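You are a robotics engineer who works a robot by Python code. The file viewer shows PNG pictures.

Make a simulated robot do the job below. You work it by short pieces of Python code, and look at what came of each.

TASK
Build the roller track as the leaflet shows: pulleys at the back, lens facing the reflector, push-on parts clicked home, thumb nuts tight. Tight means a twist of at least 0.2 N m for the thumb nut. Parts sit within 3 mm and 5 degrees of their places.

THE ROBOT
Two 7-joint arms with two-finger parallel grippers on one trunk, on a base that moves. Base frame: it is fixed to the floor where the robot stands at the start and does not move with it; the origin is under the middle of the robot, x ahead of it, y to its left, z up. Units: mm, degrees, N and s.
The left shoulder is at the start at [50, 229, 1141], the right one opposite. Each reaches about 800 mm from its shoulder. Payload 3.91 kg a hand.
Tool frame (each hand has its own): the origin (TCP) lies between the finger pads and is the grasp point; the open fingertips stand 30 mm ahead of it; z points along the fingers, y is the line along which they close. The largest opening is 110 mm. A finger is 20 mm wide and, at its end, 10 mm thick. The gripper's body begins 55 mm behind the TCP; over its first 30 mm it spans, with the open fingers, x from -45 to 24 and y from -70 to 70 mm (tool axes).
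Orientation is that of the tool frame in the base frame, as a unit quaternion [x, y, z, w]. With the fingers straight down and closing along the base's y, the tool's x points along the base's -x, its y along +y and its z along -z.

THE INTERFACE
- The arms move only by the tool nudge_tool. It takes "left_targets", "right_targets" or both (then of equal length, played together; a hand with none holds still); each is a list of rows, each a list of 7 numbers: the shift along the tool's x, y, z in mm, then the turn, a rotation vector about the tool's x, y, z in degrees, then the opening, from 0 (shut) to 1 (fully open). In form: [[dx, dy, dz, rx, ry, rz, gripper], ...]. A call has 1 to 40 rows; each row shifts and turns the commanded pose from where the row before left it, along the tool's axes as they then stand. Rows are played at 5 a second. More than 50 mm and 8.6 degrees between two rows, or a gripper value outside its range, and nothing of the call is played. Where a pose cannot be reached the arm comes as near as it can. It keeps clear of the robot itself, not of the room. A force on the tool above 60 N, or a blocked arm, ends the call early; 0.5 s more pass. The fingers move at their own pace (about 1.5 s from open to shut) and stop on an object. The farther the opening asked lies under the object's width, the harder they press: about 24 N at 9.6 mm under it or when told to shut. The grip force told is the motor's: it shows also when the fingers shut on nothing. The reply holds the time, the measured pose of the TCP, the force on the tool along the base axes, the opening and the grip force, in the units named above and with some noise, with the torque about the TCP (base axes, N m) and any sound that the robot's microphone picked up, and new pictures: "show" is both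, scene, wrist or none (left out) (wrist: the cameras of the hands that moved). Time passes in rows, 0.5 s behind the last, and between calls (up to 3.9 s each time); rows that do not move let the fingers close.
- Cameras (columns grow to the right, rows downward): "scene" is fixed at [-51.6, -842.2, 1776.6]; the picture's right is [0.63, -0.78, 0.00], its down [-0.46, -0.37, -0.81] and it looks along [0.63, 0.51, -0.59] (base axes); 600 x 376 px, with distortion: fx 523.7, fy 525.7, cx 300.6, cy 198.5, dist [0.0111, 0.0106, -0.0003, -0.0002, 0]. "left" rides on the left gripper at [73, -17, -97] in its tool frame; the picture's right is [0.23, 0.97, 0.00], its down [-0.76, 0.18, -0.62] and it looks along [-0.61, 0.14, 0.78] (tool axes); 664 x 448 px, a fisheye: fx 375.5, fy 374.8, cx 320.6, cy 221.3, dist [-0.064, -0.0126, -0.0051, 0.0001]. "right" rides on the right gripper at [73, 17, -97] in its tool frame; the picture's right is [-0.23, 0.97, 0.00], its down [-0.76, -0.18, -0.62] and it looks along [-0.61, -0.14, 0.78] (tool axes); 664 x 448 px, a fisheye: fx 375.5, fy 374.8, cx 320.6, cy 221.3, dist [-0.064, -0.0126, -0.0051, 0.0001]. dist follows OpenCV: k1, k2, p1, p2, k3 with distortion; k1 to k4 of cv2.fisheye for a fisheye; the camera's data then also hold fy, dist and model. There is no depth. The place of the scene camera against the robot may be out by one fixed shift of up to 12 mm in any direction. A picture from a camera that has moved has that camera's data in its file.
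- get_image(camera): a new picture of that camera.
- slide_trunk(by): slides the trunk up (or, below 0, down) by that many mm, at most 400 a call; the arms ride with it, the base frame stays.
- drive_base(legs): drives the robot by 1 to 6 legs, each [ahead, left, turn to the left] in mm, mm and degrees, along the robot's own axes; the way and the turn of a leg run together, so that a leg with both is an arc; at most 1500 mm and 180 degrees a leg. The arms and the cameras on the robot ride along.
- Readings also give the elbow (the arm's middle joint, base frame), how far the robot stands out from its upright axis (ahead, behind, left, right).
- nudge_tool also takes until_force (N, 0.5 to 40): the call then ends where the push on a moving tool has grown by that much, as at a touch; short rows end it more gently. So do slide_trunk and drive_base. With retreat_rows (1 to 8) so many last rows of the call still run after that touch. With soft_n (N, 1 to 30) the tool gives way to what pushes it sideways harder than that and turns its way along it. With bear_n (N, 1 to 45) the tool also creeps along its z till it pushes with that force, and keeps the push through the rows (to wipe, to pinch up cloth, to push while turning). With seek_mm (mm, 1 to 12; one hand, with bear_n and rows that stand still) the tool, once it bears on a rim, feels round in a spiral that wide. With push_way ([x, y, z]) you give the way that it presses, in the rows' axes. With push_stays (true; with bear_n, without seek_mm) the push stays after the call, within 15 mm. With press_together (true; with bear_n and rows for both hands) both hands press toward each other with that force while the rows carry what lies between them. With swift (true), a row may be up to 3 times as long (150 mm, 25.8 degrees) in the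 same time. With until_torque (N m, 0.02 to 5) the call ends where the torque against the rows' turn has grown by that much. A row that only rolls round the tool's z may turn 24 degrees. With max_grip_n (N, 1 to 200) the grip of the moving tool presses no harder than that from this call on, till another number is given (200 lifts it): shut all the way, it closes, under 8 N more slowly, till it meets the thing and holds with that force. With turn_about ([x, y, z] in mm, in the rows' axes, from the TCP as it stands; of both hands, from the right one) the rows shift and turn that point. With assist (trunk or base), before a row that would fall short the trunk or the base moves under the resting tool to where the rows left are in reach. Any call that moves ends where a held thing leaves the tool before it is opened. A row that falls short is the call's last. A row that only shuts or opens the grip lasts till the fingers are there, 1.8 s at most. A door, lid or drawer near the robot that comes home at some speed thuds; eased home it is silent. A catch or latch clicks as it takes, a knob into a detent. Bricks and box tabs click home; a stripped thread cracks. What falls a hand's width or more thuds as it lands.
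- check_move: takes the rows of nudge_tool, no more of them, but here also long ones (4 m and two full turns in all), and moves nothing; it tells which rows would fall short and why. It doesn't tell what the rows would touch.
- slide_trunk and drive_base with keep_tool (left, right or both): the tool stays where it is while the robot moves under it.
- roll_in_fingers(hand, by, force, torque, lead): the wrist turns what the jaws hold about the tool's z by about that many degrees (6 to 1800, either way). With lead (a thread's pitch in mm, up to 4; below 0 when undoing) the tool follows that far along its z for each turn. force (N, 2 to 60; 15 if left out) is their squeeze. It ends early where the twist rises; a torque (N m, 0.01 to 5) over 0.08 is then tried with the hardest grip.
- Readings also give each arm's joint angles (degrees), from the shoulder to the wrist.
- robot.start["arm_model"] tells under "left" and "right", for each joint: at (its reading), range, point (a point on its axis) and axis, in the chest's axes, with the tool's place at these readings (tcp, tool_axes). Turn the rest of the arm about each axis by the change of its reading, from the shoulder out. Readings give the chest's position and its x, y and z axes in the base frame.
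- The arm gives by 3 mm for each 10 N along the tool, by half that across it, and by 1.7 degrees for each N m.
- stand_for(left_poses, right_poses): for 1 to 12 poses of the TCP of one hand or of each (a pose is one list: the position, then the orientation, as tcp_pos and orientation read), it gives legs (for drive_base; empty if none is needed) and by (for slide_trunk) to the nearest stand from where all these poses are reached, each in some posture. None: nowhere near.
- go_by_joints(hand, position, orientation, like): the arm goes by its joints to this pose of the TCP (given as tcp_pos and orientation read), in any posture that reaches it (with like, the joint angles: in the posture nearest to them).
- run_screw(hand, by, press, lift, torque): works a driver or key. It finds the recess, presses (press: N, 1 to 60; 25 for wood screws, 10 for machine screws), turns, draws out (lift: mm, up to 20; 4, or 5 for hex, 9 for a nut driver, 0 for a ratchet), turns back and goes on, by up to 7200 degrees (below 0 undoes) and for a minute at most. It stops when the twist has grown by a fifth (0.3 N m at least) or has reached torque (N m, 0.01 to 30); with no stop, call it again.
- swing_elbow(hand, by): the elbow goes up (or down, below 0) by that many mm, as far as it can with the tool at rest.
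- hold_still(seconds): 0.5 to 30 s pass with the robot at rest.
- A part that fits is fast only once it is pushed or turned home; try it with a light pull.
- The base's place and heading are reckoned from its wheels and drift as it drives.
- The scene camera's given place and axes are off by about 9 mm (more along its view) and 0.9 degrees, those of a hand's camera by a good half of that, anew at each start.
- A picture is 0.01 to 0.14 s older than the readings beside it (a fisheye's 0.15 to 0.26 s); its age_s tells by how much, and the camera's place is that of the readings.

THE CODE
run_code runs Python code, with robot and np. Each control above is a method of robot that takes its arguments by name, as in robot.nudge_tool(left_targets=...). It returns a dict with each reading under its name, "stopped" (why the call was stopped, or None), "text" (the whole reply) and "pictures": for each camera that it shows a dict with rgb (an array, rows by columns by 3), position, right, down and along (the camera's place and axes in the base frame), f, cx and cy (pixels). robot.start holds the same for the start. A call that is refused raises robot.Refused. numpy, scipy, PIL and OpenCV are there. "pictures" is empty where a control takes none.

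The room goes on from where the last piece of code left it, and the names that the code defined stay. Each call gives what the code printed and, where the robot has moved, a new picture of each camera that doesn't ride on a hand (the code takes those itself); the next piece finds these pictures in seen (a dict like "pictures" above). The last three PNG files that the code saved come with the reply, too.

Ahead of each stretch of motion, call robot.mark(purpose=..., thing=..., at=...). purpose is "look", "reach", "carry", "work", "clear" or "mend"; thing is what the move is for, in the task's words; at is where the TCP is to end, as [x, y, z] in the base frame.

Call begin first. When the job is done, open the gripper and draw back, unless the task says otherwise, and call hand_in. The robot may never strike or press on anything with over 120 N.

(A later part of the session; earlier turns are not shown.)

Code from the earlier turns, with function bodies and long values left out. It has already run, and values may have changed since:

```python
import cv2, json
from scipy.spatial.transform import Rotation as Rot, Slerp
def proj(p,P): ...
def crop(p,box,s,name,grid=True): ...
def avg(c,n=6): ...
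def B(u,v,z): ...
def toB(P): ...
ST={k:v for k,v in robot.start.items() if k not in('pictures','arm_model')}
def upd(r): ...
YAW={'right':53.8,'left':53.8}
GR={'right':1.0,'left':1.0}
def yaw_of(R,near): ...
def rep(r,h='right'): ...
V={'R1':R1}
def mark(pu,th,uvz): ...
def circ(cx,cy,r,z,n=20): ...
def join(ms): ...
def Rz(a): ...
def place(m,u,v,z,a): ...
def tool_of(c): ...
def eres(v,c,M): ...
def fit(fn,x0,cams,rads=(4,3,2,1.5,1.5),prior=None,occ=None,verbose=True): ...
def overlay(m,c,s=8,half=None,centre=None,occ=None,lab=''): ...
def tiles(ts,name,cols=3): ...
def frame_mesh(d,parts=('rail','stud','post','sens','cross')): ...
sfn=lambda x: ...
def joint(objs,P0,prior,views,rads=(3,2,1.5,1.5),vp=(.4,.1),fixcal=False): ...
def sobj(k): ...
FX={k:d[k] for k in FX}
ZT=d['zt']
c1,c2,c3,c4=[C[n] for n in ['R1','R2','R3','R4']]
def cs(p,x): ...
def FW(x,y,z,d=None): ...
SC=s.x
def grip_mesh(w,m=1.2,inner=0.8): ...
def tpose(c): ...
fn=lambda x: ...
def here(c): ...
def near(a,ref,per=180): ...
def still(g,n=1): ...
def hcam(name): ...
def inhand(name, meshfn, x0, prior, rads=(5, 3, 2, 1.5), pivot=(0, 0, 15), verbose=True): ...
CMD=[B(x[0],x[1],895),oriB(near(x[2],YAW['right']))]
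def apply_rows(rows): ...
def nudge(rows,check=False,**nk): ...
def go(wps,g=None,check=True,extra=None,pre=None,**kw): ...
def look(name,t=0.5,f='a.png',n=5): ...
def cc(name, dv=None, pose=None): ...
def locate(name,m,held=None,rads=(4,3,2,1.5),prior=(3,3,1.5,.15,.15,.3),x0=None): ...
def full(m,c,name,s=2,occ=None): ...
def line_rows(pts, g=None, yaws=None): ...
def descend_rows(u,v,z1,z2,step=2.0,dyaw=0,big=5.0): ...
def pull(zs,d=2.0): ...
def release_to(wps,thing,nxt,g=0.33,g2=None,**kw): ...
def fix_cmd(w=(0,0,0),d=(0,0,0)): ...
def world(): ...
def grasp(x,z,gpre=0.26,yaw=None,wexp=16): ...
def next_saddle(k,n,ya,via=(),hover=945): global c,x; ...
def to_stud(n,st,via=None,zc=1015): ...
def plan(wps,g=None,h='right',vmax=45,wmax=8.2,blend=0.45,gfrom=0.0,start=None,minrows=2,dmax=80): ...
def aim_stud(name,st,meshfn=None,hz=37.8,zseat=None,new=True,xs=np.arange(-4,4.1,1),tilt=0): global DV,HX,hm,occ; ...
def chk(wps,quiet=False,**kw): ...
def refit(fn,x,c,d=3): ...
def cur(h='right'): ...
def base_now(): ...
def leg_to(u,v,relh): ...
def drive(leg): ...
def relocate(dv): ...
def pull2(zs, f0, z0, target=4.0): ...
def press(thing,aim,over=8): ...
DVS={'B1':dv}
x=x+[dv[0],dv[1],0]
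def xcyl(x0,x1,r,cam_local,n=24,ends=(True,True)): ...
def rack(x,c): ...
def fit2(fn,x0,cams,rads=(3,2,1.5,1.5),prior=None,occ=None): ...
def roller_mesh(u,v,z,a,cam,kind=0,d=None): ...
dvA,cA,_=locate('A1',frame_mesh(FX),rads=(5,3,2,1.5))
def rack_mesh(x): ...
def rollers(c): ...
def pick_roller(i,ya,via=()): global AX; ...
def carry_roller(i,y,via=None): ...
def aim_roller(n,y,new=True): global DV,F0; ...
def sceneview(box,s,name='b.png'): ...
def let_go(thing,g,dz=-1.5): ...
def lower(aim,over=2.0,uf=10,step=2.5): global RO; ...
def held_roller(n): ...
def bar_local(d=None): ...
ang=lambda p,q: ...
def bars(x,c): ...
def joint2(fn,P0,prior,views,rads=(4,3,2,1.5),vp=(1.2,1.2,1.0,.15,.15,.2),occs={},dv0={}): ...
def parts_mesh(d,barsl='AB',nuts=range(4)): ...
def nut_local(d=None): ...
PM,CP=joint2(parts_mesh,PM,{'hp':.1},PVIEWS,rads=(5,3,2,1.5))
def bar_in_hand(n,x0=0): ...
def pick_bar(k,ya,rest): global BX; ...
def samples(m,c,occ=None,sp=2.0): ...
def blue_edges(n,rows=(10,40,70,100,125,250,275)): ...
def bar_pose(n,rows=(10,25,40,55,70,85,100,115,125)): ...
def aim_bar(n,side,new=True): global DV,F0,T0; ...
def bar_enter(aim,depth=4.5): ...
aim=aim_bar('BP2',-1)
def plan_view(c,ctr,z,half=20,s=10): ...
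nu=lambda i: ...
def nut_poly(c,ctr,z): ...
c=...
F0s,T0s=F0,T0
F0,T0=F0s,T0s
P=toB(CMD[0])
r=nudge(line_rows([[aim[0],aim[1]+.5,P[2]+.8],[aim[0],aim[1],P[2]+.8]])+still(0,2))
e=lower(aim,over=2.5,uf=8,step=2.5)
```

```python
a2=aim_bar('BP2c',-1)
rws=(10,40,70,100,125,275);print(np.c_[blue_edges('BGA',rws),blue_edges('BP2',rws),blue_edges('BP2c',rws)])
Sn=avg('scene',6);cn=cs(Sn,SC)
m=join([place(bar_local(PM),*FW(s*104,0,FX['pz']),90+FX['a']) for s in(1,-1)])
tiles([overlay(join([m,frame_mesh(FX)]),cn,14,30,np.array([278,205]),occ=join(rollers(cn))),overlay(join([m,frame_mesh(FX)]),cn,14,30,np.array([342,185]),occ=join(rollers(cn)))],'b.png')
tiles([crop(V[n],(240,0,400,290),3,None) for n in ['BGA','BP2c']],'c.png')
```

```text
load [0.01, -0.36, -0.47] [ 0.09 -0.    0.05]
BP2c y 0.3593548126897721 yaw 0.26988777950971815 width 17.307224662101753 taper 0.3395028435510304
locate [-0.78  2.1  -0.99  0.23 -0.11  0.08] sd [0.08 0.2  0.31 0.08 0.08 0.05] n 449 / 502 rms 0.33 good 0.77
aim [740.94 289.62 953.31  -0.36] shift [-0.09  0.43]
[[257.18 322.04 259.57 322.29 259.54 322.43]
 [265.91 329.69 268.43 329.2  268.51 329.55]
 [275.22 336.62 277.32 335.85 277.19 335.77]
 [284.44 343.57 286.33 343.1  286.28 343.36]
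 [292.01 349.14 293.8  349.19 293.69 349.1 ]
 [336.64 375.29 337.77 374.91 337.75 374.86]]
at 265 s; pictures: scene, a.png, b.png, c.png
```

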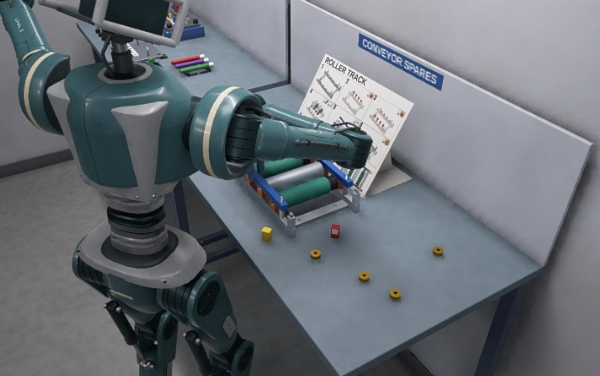

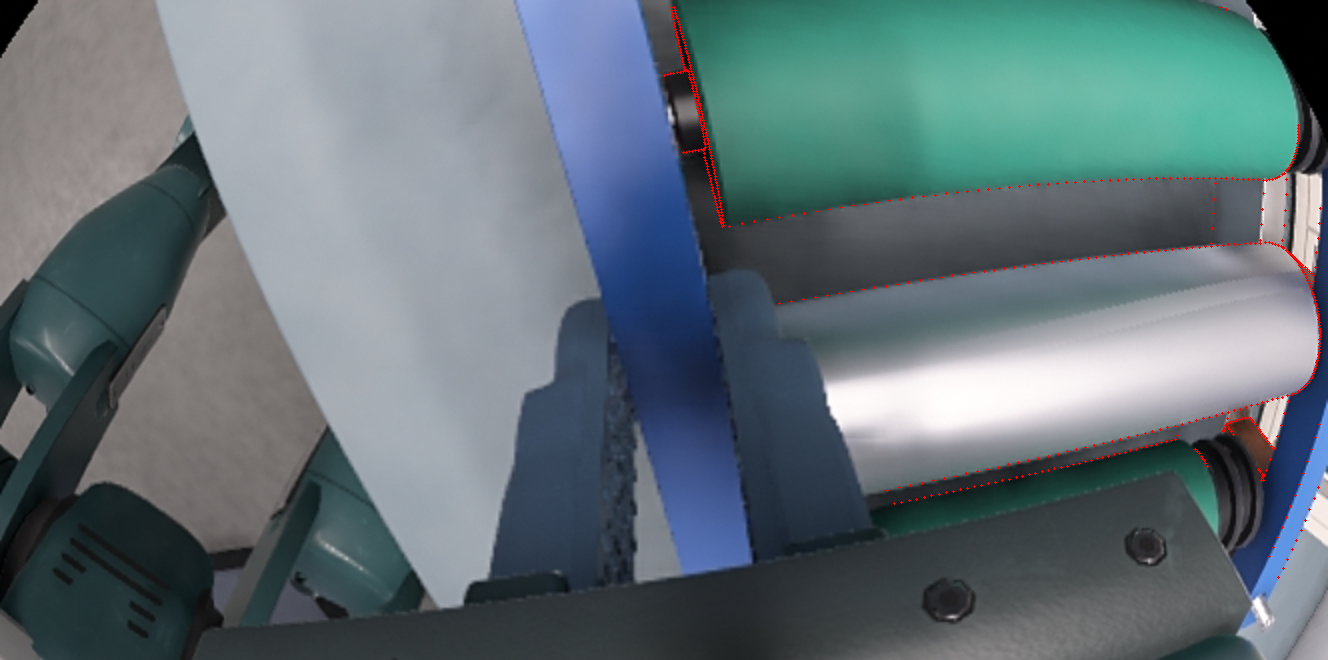

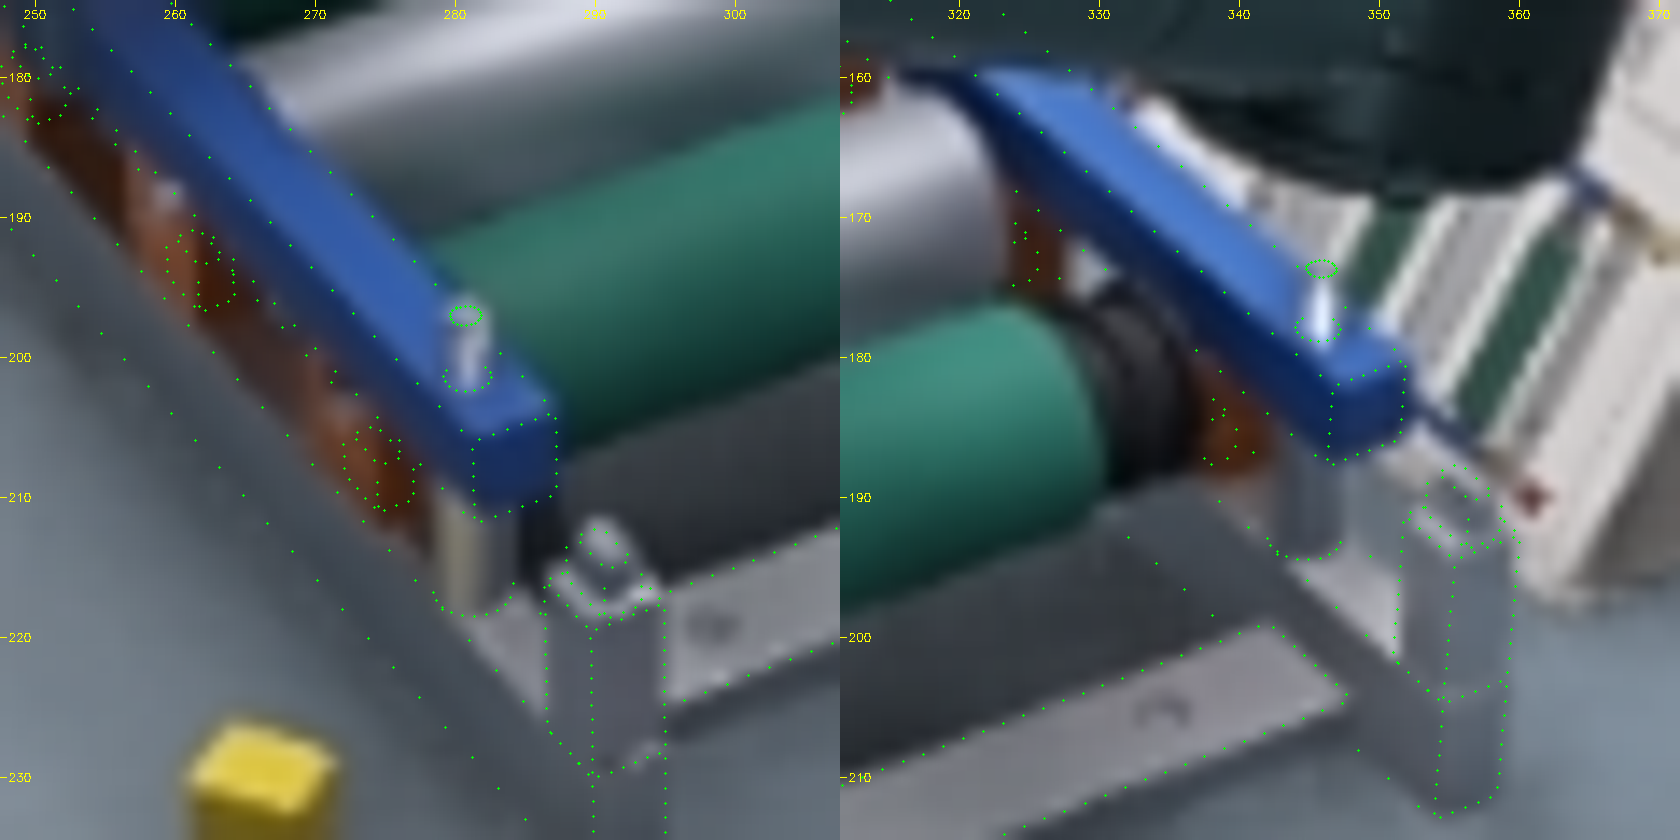

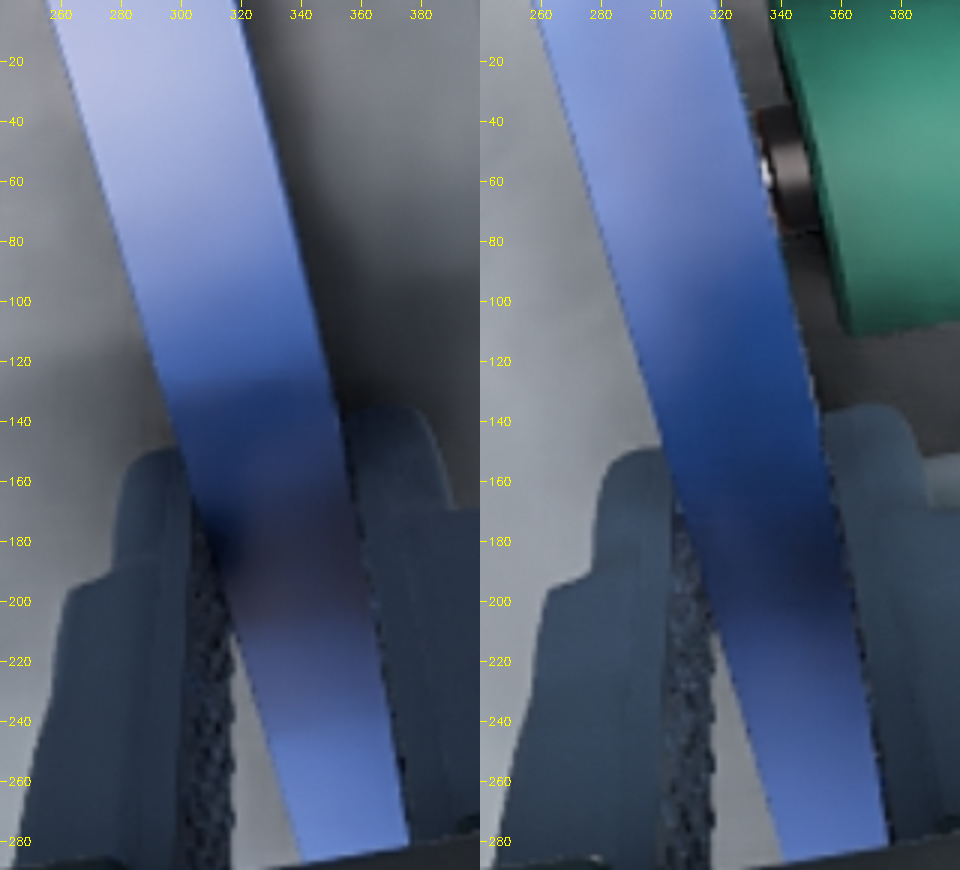

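```python
def post_unwrap(c,xy,r=4.0):
    ph=np.arctan2(*(c['position'][:2]-xy)[::-1]);t=ph+np.linspace(-1.3,1.3,200);z=np.arange(955,930,-.04);Z,Tt=np.meshgrid(z,t,indexing='ij')
    uv=proj(c,np.c_[xy[0]+r*np.cos(Tt.ravel()),xy[1]+r*np.sin(Tt.ravel()),Z.ravel()]).astype(np.float32).reshape(len(z),-1,2);im=cv2.remap(c['rgb'],uv[...,0],uv[...,1],cv2.INTER_CUBIC)
    for k in range(931,955): y=int((955-k)/.04);cv2.line(im,(0,y),(8,y),(255,0,0),1);cv2.putText(im,str(k),(10,y+3),0,.3,(255,0,0),1) if k%2==0 else None
    return im
_,cP1,_=locate('P1b',frame_mesh(FX),x0=[0,0,4.7,0,0,0],prior=(3,3,10,.15,.15,.3))
tiles([post_unwrap(cP1,FW(104,150,0)[:2]),post_unwrap(cc('B1',DVS['B1']),FW(-104,-150,0)[:2]),post_unwrap(cA,FW(-104,150,0)[:2]),post_unwrap(c4,FW(104,-150,0)[:2])],'c.png',4)
EXTRA=[place(bar_local(PM),*FW(s*104,0,FX['pz']),90+FX['a']) for s in(1,-1)]
fix_cmd((.1,-.05,0),(-.7,1.5,-.7));P=let_go('blue bar 2',0.3,dz=0)
NUTS=[0,1,2,3]
nfn=lambda x:place(nut_local(),x[0],x[1],ZT,0)
def hover_nut(i,n,ya,via):
    global x,c
    u,v=nu(i);mark('reach',f'thumb nut {n}',(u,v,891))
    go(via+[(u,v,985,ya),(u,v,930,ya)],g=0.42,dmax=45)
    c=look(f'N{i}');x,g=refit(nfn,np.array([u,v]),c);k=nut_poly(c,x,ZT+PM['nh']);tiles([overlay(nfn(x),c,6),plan_view(c,x,ZT+PM['nh'])],'b.png');return near(k+15,ya,30)
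yn=hover_nut(3,1,-91.5,[(P[0],P[1],1018,YAW['right']),(880,80,1018,-91.5)]);print(yn)
```

```text
locate [-0.    0.19  5.22 -0.04 -0.24  0.2 ] sd [0.06 0.08 0.21 0.06 0.05 0.04] n 419 / 531 rms 0.44 good 0.53
t=265.4 right uvz=[741.2 293.4 956.2] yaw=-91.4 lean=[0. 0.] w=32.5 gf=0.0 F=[ 0.3 -0.   0.8] T=[ 0.01 -0.01 -0.02] q=[62.4, 35.2, -81.8, 118.7, -113.6, 93.4, 26.4] elb=[ 848.   13. 1135.] chest=[430.6, 44.0, 1255.7] stop=None
   >> left_mean force: [-0.22, 0.0, 0.03] | right_mean force: [-0.12, -0.07, -0.08]
    cmd [740.33 290.69 955.1 ]
t=269.1 right uvz=[1011.5 -165.2  929.9] yaw=-91.4 lean=[0. 0.] w=46.7 gf=0.0 F=[-0.1 -0.3  0.5] T=[-0.    0.01  0.02] q=[48.6, 90.7, -75.3, 77.2, -83.0, 64.1, -69.9] elb=[ 751. -232. 1246.] chest=[430.6, 43.9, 1255.8] stop=None
    cmd [1010.28 -167.92  930.  ]
part [1011.53 -168.4 ] good 0.95
n 12 amp 0.16 corner at 12.6 r 13.21
-92.42287678709877
at 270 s; pictures: scene, c.png, a.png, b.png
```

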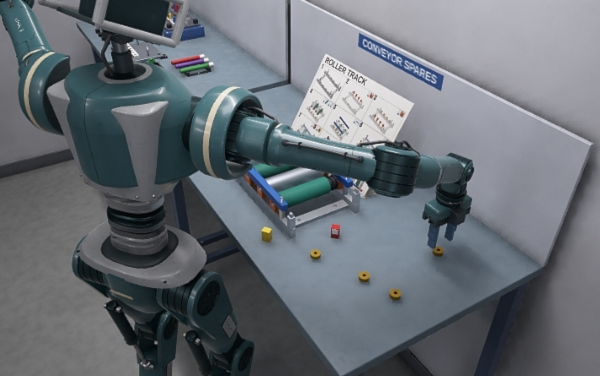

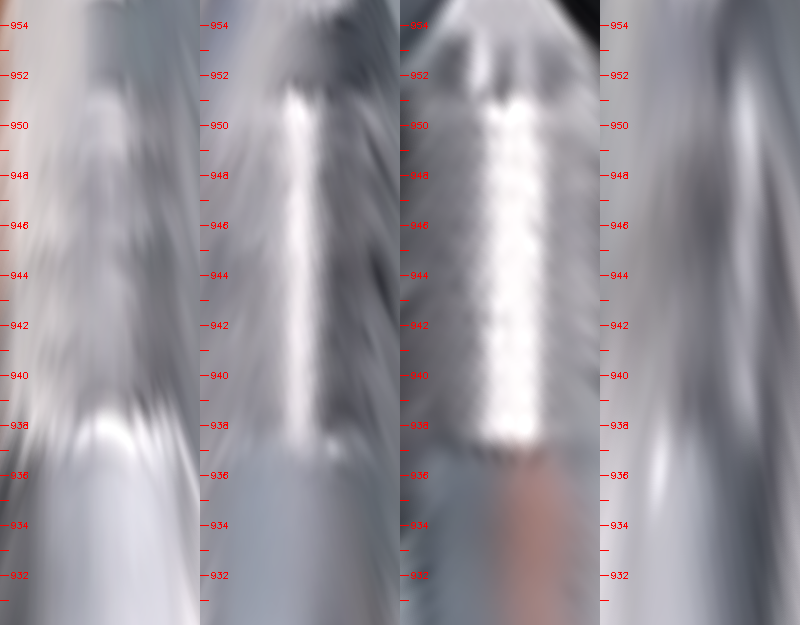

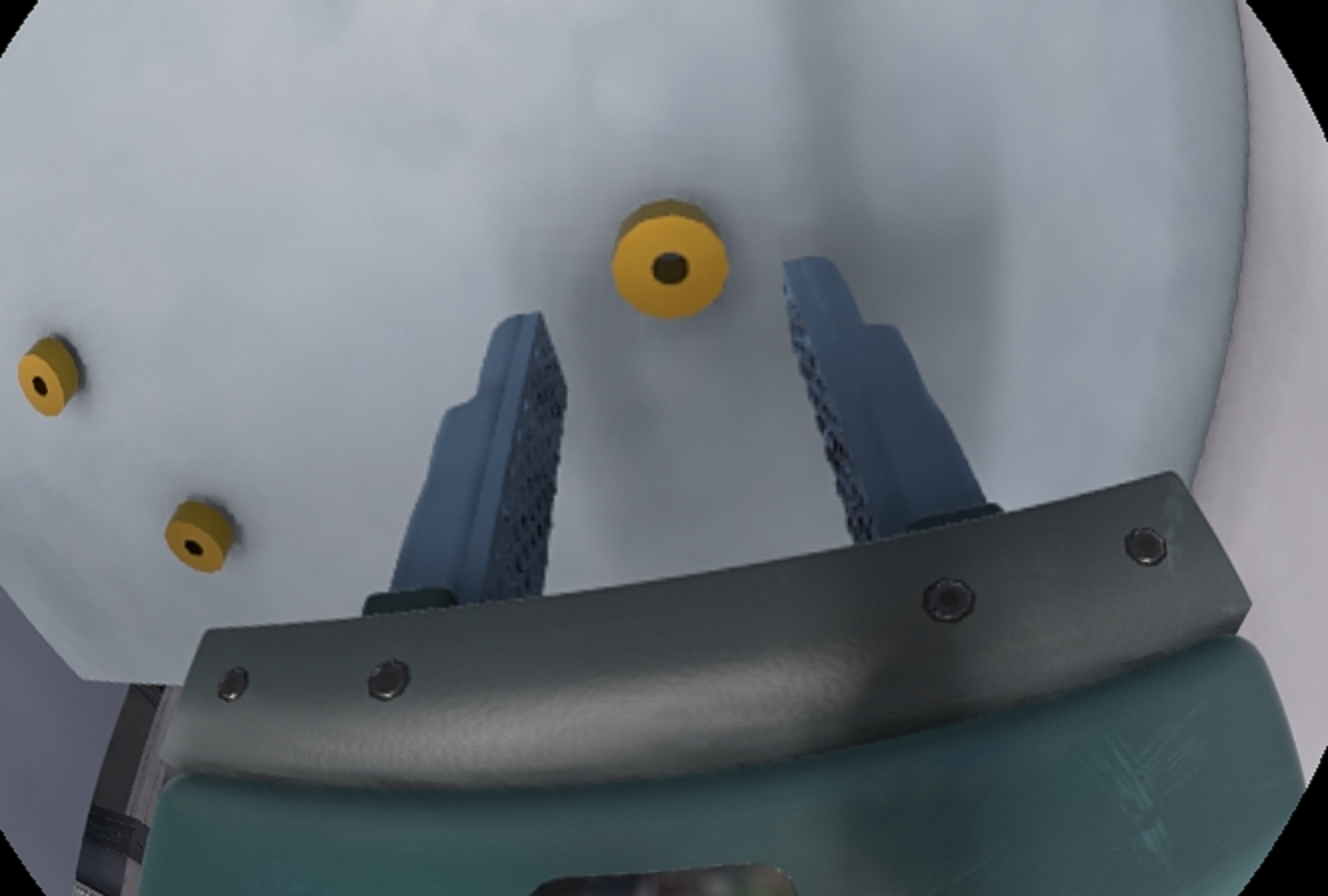

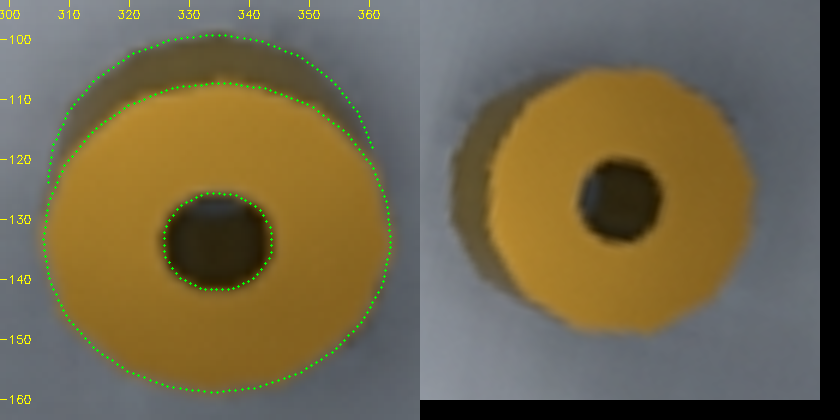

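```python
for cq,xy in [(cA,FW(-104,150,0)[:2]),(cc('B1',DVS['B1']),FW(-104,-150,0)[:2])]:
    im=post_unwrap(cq,xy)[125:425,60:170].astype(float).mean(2);im=im-cv2.GaussianBlur(im,(1,0),sigmaX=.1,sigmaY=25);Fq=np.abs(np.fft.rfft(im*np.hanning(300)[:,None],4096,axis=0)).mean(1);per=4096*.04/np.maximum(np.arange(len(Fq)),1e-9)
    pk=[i for i in range(40,220) if Fq[i]>Fq[i-1] and Fq[i]>Fq[i+1]];print([(round(per[i],2),round(Fq[i])) for i in pk])
def aim_nut(n,post,new=True):
    global DV,HX,F0
    if new: look(n)
    rs=[inhand(n,nut_local,[x0,0,z0,0,0,0],[3,.3,2,1,.01,.02],rads=(5,3,2,1.5),verbose=False) for x0 in(-2,0,2) for z0 in(34,37)]
    hx,g,hm,q=max(rs,key=lambda r:r[1]);print('in hand',hx,'good %.2f'%g);HX=hx;c=cc(n);F0=np.array(ST['right_mean force'])
    W=join([world()]+rollers(c));dv,c,occ=locate(n,W,hm,rads=(8,6,4,3,2,1.5));DV=dv;full(join([W,occ]),c,'a.png')
    T=FW(*post,FX['tz'])
    def tip(x): v=circ(x[0],x[1],FX['tr'],FX['tz'],20);return v,[[0,1,2]],[(i,(i+1)%20) for i in range(20)]
    t,g=fit(tip,T[:2],[c],rads=(2.5,2,1.5),prior=[1,1],occ=occ);print('tip off',t-T[:2])
    tiles([overlay(join([W,occ]),c,6,70,np.array([328,150]))],'b.png')
    if g>.6: T[:2]=(T[:2]+2*t)/3
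    P,Rt=tool_of(c);foot=P+Rt@hx[:3];dn=Rot.from_rotvec(np.radians(dv[3:])).apply([0,0,-1]);land=foot+dn*(foot[2]-T[2]);Pc=toB(CMD[0])
    aim=np.r_[Pc[:2]+T[:2]-land[:2],Pc[2]+T[2]-foot[2],0];print('aim',aim,'shift',aim[:2]-Pc[:2]);return aim
def carry_nut(n,post,ya,via=None):
    P=toB(CMD[0]);T=FW(*post,0);mark('carry',f'thumb nut {n} onto its post',(T[0],T[1],985))
    go((via or [(P[0],P[1],990,YAW['right']),(920,90,1025,ya)])+[(T[0],T[1],1035,ya),(T[0],T[1],1020,ya)],dmax=60)
    return aim_nut(f'NP{n}',post)
grasp(x,891,gpre=0.36,yaw=yn,wexp=26)
aim=carry_nut(1,(104,150),-60)
```

```text
[(np.float64(3.28), 170), (np.float64(1.74), 116), (np.float64(1.23), 176), (np.float64(0.79), 52)]
[(np.float64(3.56), 227), (np.float64(2.21), 126), (np.float64(1.19), 56)]
t=271.4 right uvz=[1013.1 -164.7  890.6] yaw=-92.0 lean=[0.14 0.18] w=25.7 gf=24.5 F=[ 0.   0.6 -0.6] T=[-0.02  0.03  0.04] q=[45.6, 86.8, -77.3, 72.6, -81.9, 59.1, -70.9] elb=[ 759. -224. 1233.] chest=[430.7, 44.0, 1255.7] stop=None
   >> left_mean force: [-0.16, -0.06, 0.27] | right_mean force: [0.22, 0.26, -0.1]
    cmd [1011.53 -168.4   891.  ]
t=275.4 right uvz=[ 952.9  438.2 1021.5] yaw=-59.8 lean=[0.04 0.11] w=25.7 gf=24.0 F=[ 0.5  0.6 -1.2] T=[ 0.   -0.01  0.01] q=[78.0, 8.2, -71.3, 46.4, -110.2, 93.7, -50.7] elb=[ 828.  162. 1200.] chest=[431.8, 43.9, 1255.4] stop=None
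    cmd [ 953.34  435.22 1020.  ]
in hand [ 0.41  0.08 33.9   0.16 -0.   -0.  ] good 0.84
locate [ 0.79  0.37  0.05  0.17  0.13 -0.1 ] sd [0.2  0.14 0.24 0.04 0.08 0.03] n 1087 / 1191 rms 0.38 good 0.71
fit [953.3  434.98] sd [0.1  0.09] n 15 / 20 rms 0.35 good 0.65
tip off [-0.04 -0.24]
aim [952.81 434.1  986.72   0.  ] shift [-0.53 -1.12]
at 276 s; pictures: scene, a.png, b.png
```

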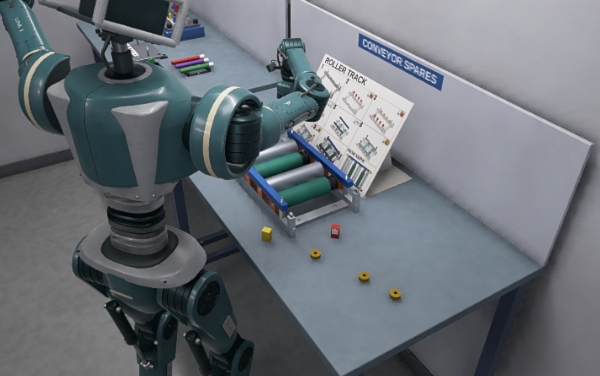

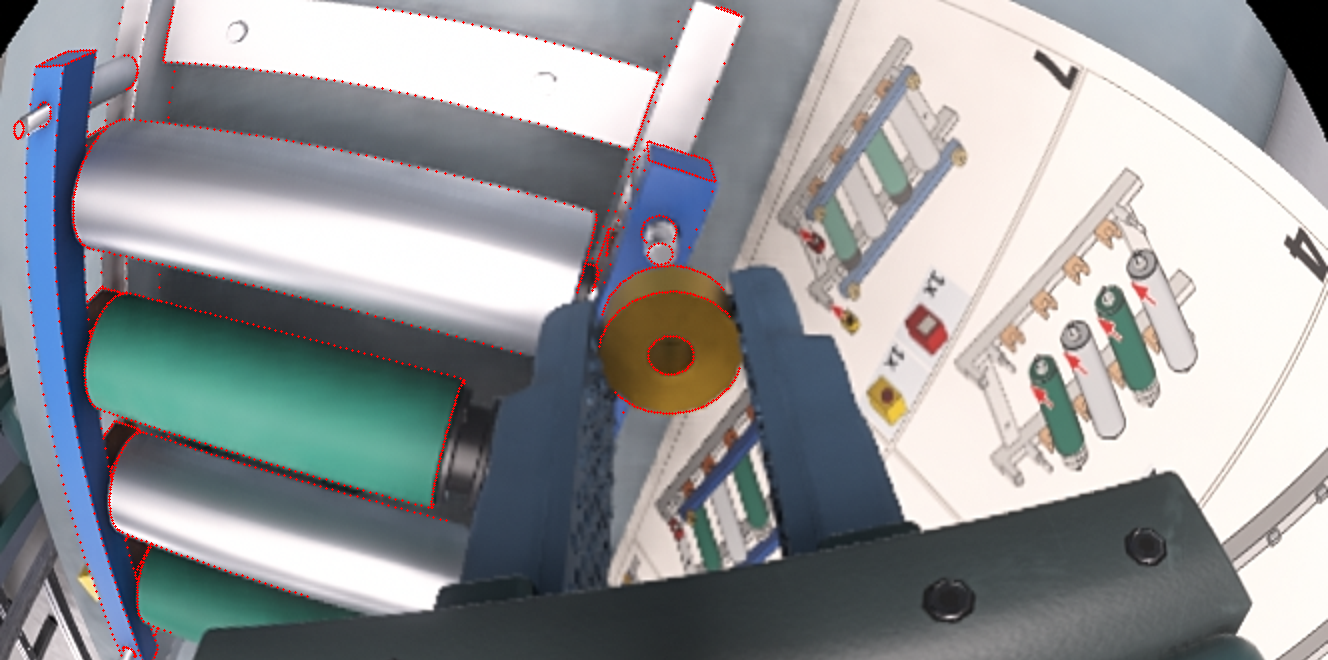

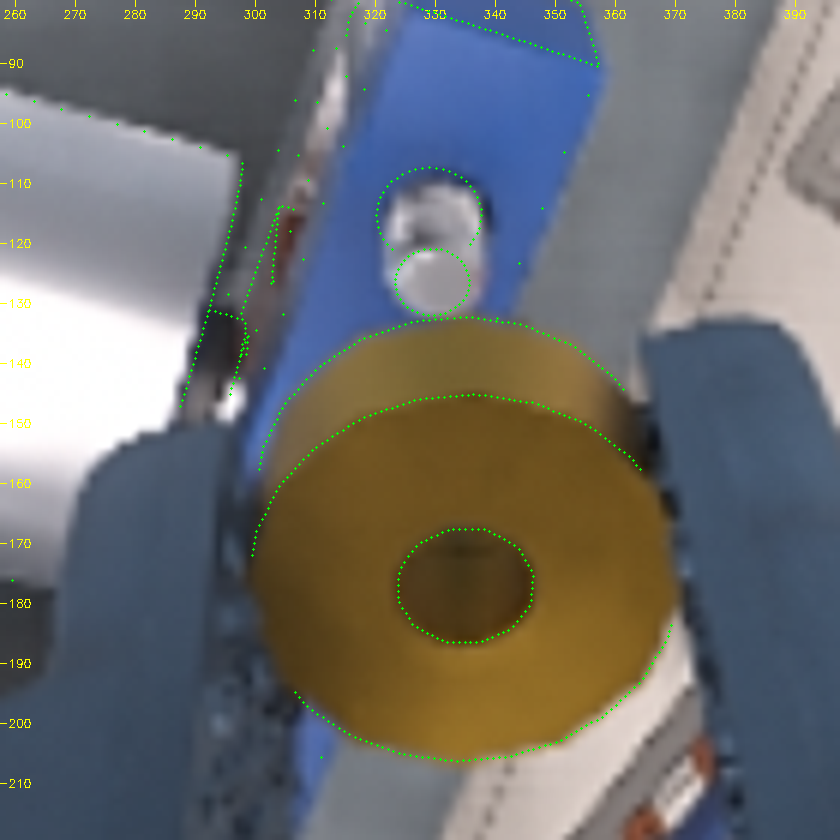

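```python
def set_nut(aim,depth=14,uf=4):
    global RO
    RO=CMD[0]-cur()[0];R_=CMD[1]
    r=nudge(descend_rows(aim[0],aim[1],aim[2]+2,aim[2]-depth,step=1.5),until_force=uf)
    z=toB(cur()[0]+RO)[2]
    if r['stopped']: CMD[:]=[B(aim[0],aim[1],z),R_]
    print('now',toB(cur()[0]+RO),'on the post by',aim[2]-z);return aim[2]-z
dn=set_nut(aim)
def nut_state(n,t=0.5):
    c=look(n,t)
    rs=[inhand(n,nut_local,[x0,0,z0,0,0,0],[3,2,4,1,.01,.02],rads=(5,3,2,1.5),verbose=False) for x0 in(-1.5,1.5) for z0 in(30,34,38)]
    hx,g,hm,q=max(rs,key=lambda r:r[1]);print('in hand',hx,'good %.2f'%g)
    W=join([world()]+rollers(c));dv,c,occ=locate(n,W,hm,rads=(8,6,4,3,2,1.5),prior=(3,3,3,.15,.15,.5));P,Rt=tool_of(c);foot=P+Rt@hx[:3]
    print('nut foot',foot,'above bar',foot[2]-FX['pz']-PM['h'],'tcp',P);tiles([overlay(occ,c,5,85,np.array([330,170]))],'b.png');return foot,P,dv
foot,Pt,dv=nut_state('NS1')
```

```text
t=279.7 right uvz=[952.1 437.5 978. ] yaw=-59.8 lean=[-0.07  0.15] w=25.7 gf=23.8 F=[1.2 2.1 0.9] T=[ 0.02  0.01 -0.04] q=[74.6, 7.7, -72.8, 44.5, -111.2, 89.2, -51.7] elb=[ 826.  163. 1180.] chest=[431.9, 44.4, 1255.4] stop=stopped in row 16 (right hand): the force on the tool changed by as much as was asked; the commanded pose now lies on the row's line, as far along as the tool got
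   >> stopped in row 16 (right hand): the force on the tool changed by as much as was asked; the commanded pose now lies on the row's line, as far along as the tool got
    cmd [952.08 437.49 978.  ]
now [952.45 434.71 976.4 ] on the post by 10.322942382292354
in hand [ 0.75  0.09 33.66  0.43  0.   -0.  ] good 0.77
locate [ 1.16  0.54  1.33  0.3   0.13 -0.18] sd [0.17 0.13 0.22 0.05 0.08 0.04] n 898 / 981 rms 0.42 good 0.73
nut foot [953.6  435.51 944.07] above bar 5.545803504644173 tcp [953.97 434.64 977.73]
at 280 s; pictures: scene, a.png, b.png
```

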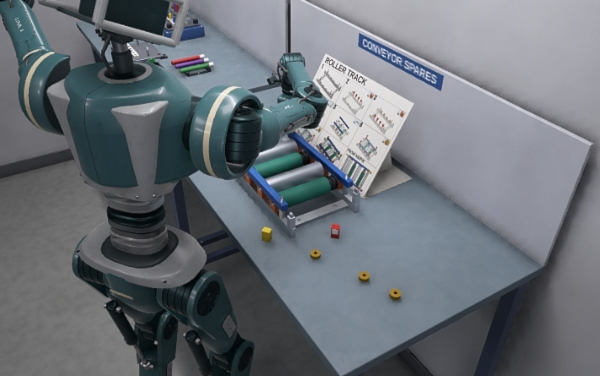

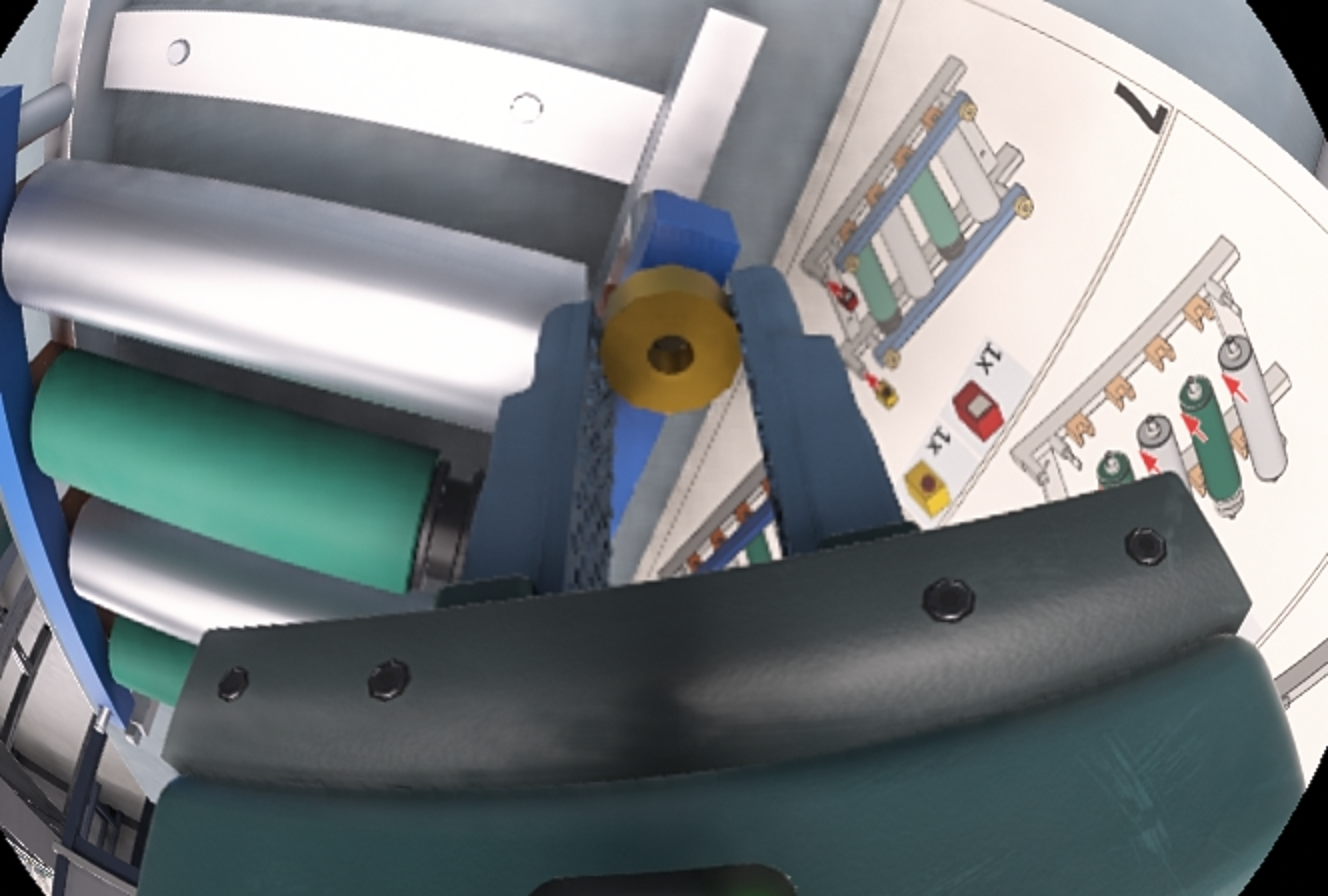

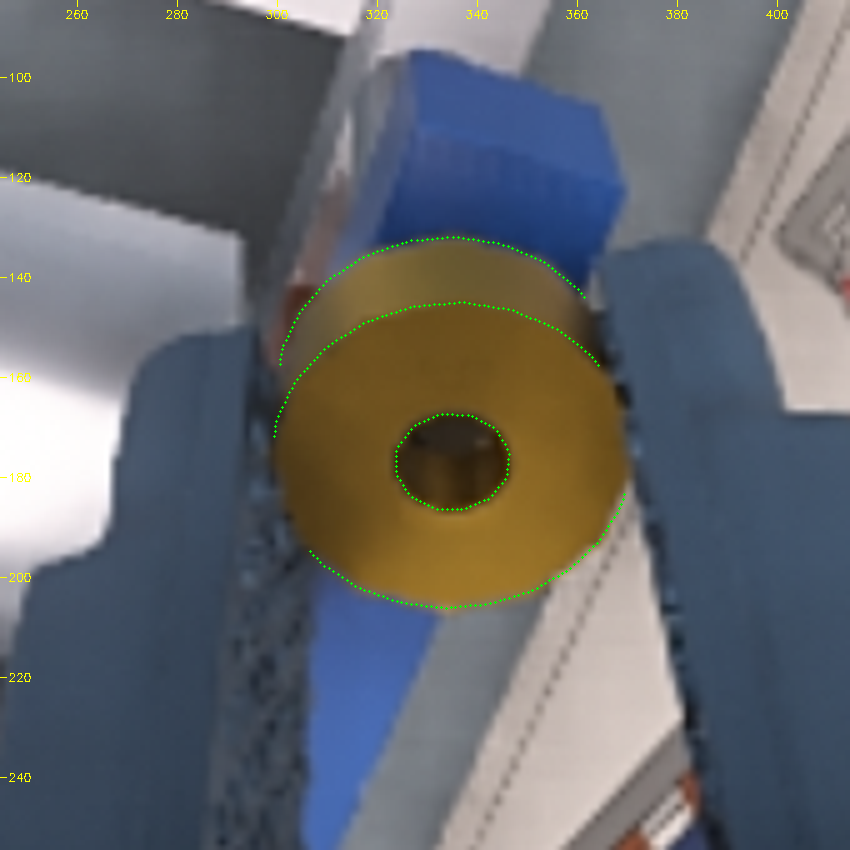

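```python
def roll(by,lead,torque=0.3,force=15):
    global RO
    RO=CMD[0]-cur()[0];y0=yaw_of(cur()[1],YAW['right']);q0=ST['right_joint angles'][6];R_=CMD[1];z0=cur()[0][2]
    r=upd(robot.roll_in_fingers(hand='right',by=by,lead=lead,torque=torque,force=force))
    YAW['right']=y0-(r['right_joint angles'][6]-q0);y1=yaw_of(cur()[1],YAW['right'])
    CMD[:]=[cur()[0]+RO,Rot.from_euler('z',y1-y0,degrees=True)*R_];GR['right']=r['right_grip_width']/110;rep(r);print('   cmd',toB(CMD[0]));return r
T=FW(104,150,0);mark('work','screw thumb nut 1 down tight',(T[0],T[1],972))
r=roll(360,1.5)
foot,Pt,dv=nut_state('NS1b')
```

```text
t=292.8 right uvz=[950.4 438.9 977.6] yaw=-240.0 lean=[0.23 0.28] w=40.7 gf=0.0 F=[0.2 0.3 0. ] T=[-0.01 -0.   -0.03] q=[73.9, 7.3, -71.4, 44.4, -112.9, 89.3, 128.4] elb=[ 824.  164. 1178.] chest=[430.4, 44.9, 1256.5] stop=None
   >> left_mean force: [-0.2, -0.01, -0.01] | right_mean force: [0.21, 0.25, 0.07] | fingers rolled: 360.0 | strokes: 3
   cmd [951.16 435.55 976.  ]
in hand [-0.99  0.02 34.36 -0.55  0.   -0.  ] good 0.79
locate [-0.6  -0.92  0.03  0.05 -0.48  0.05] sd [0.11 0.24 0.35 0.12 0.09 0.07] n 406 / 560 rms 0.52 good 0.49
nut foot [950.33 435.51 941.67] above bar 3.138923070827591 tcp [950.56 434.64 976.03]
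at 293 s; pictures: scene, a.png, b.png
```

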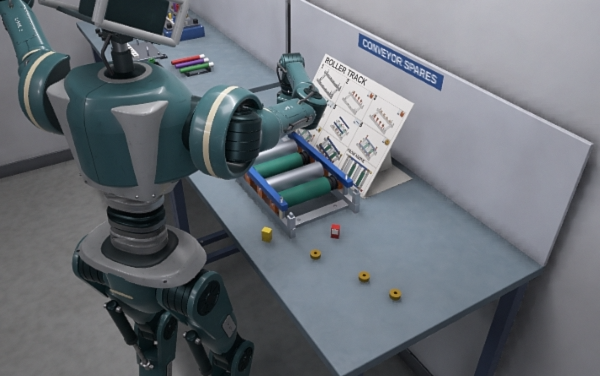

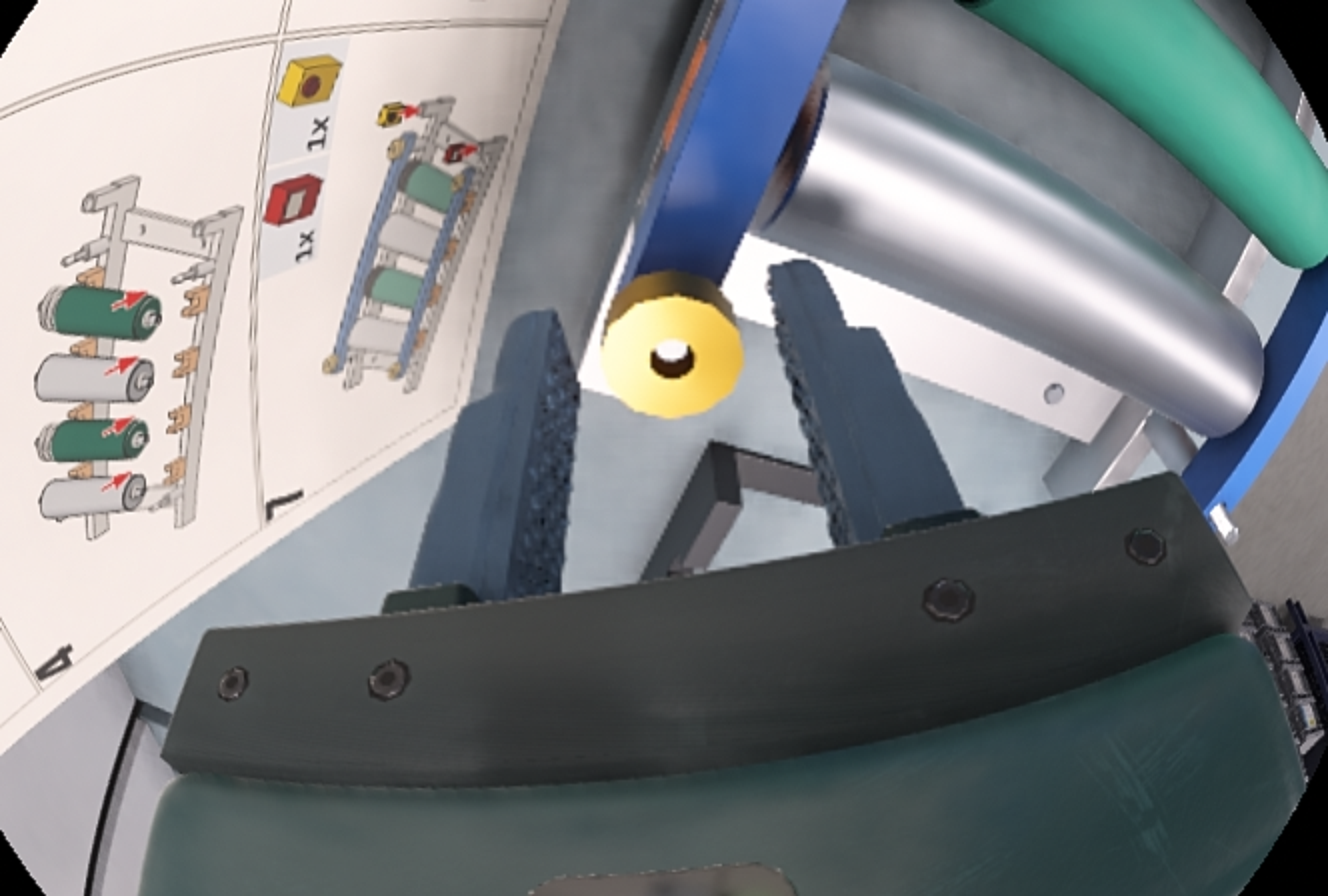

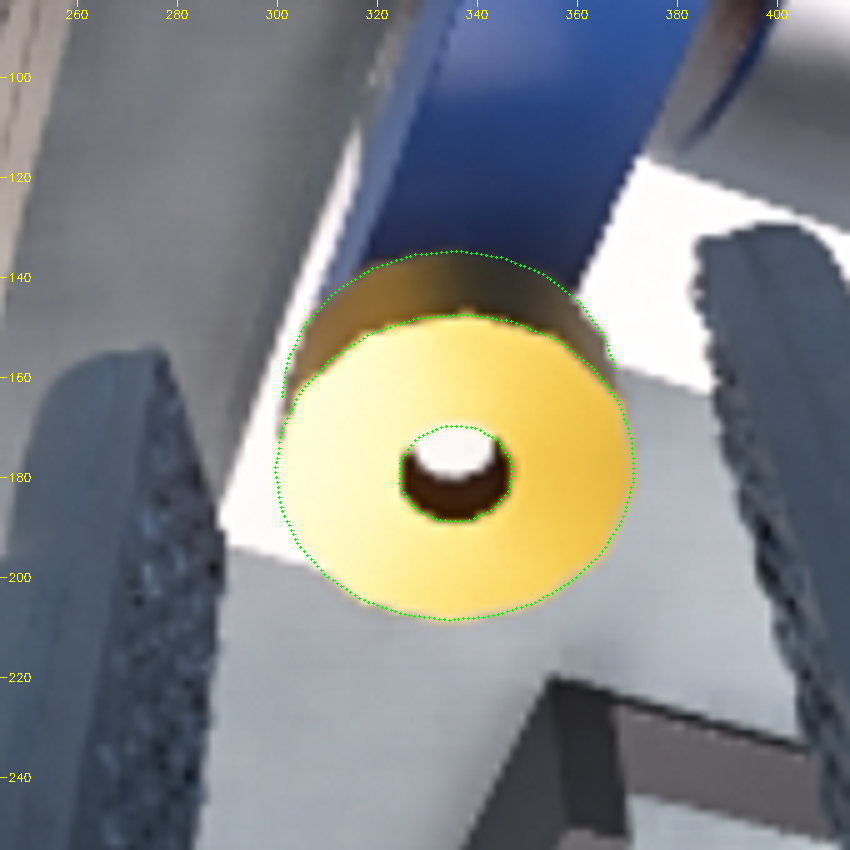

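```python
c=cc('NS1b');W=join([world()]+rollers(c));v,f,e=nut_local();hm=(v*[1,-1,-1]+[-1,0,34.4],f,e)
dv,c,occ=locate('NS1b',W,hm,rads=(4,3,2,1.5),x0=[2.8,-1,0,0,0,0]);full(W,c,'c.png',occ=occ)
r=roll(900,2.0)
foot,Pt,dv=nut_state('NS1c')
```

```text
locate [ 2.77 -1.51  0.63  0.31 -0.09 -0.03] sd [0.09 0.19 0.23 0.09 0.06 0.05] n 470 / 552 rms 0.33 good 0.69
t=329.7 right uvz=[952.9 437.3 973.4] yaw=-240.7 lean=[ 0.28 -0.23] w=40.7 gf=0.1 F=[ 0.2 -0.  -0.2] T=[0.01 0.01 0.02] q=[78.4, 7.8, -84.5, 43.5, -101.2, 84.5, 130.3] elb=[ 828.  169. 1198.] chest=[430.4, 44.9, 1256.5] stop=None
   >> left_mean force: [0.27, 0.05, -0.3] | right_mean force: [-0.41, -0.07, -0.23] | fingers rolled: 900.0 | strokes: 6
   cmd [953.66 434.06 971.9 ]
in hand [-1.79 -0.04 33.36 -1.14 -0.    0.  ] good 0.68
locate [ 0.44 -0.81  0.69 -0.01 -0.29  0.09] sd [0.09 0.17 0.22 0.09 0.06 0.05] n 474 / 548 rms 0.32 good 0.74
nut foot [953.43 434.83 939.22] above bar 0.6967175476399099 tcp [954.1  433.26 972.59]
at 330 s; pictures: scene, c.png, a.png, b.png
```

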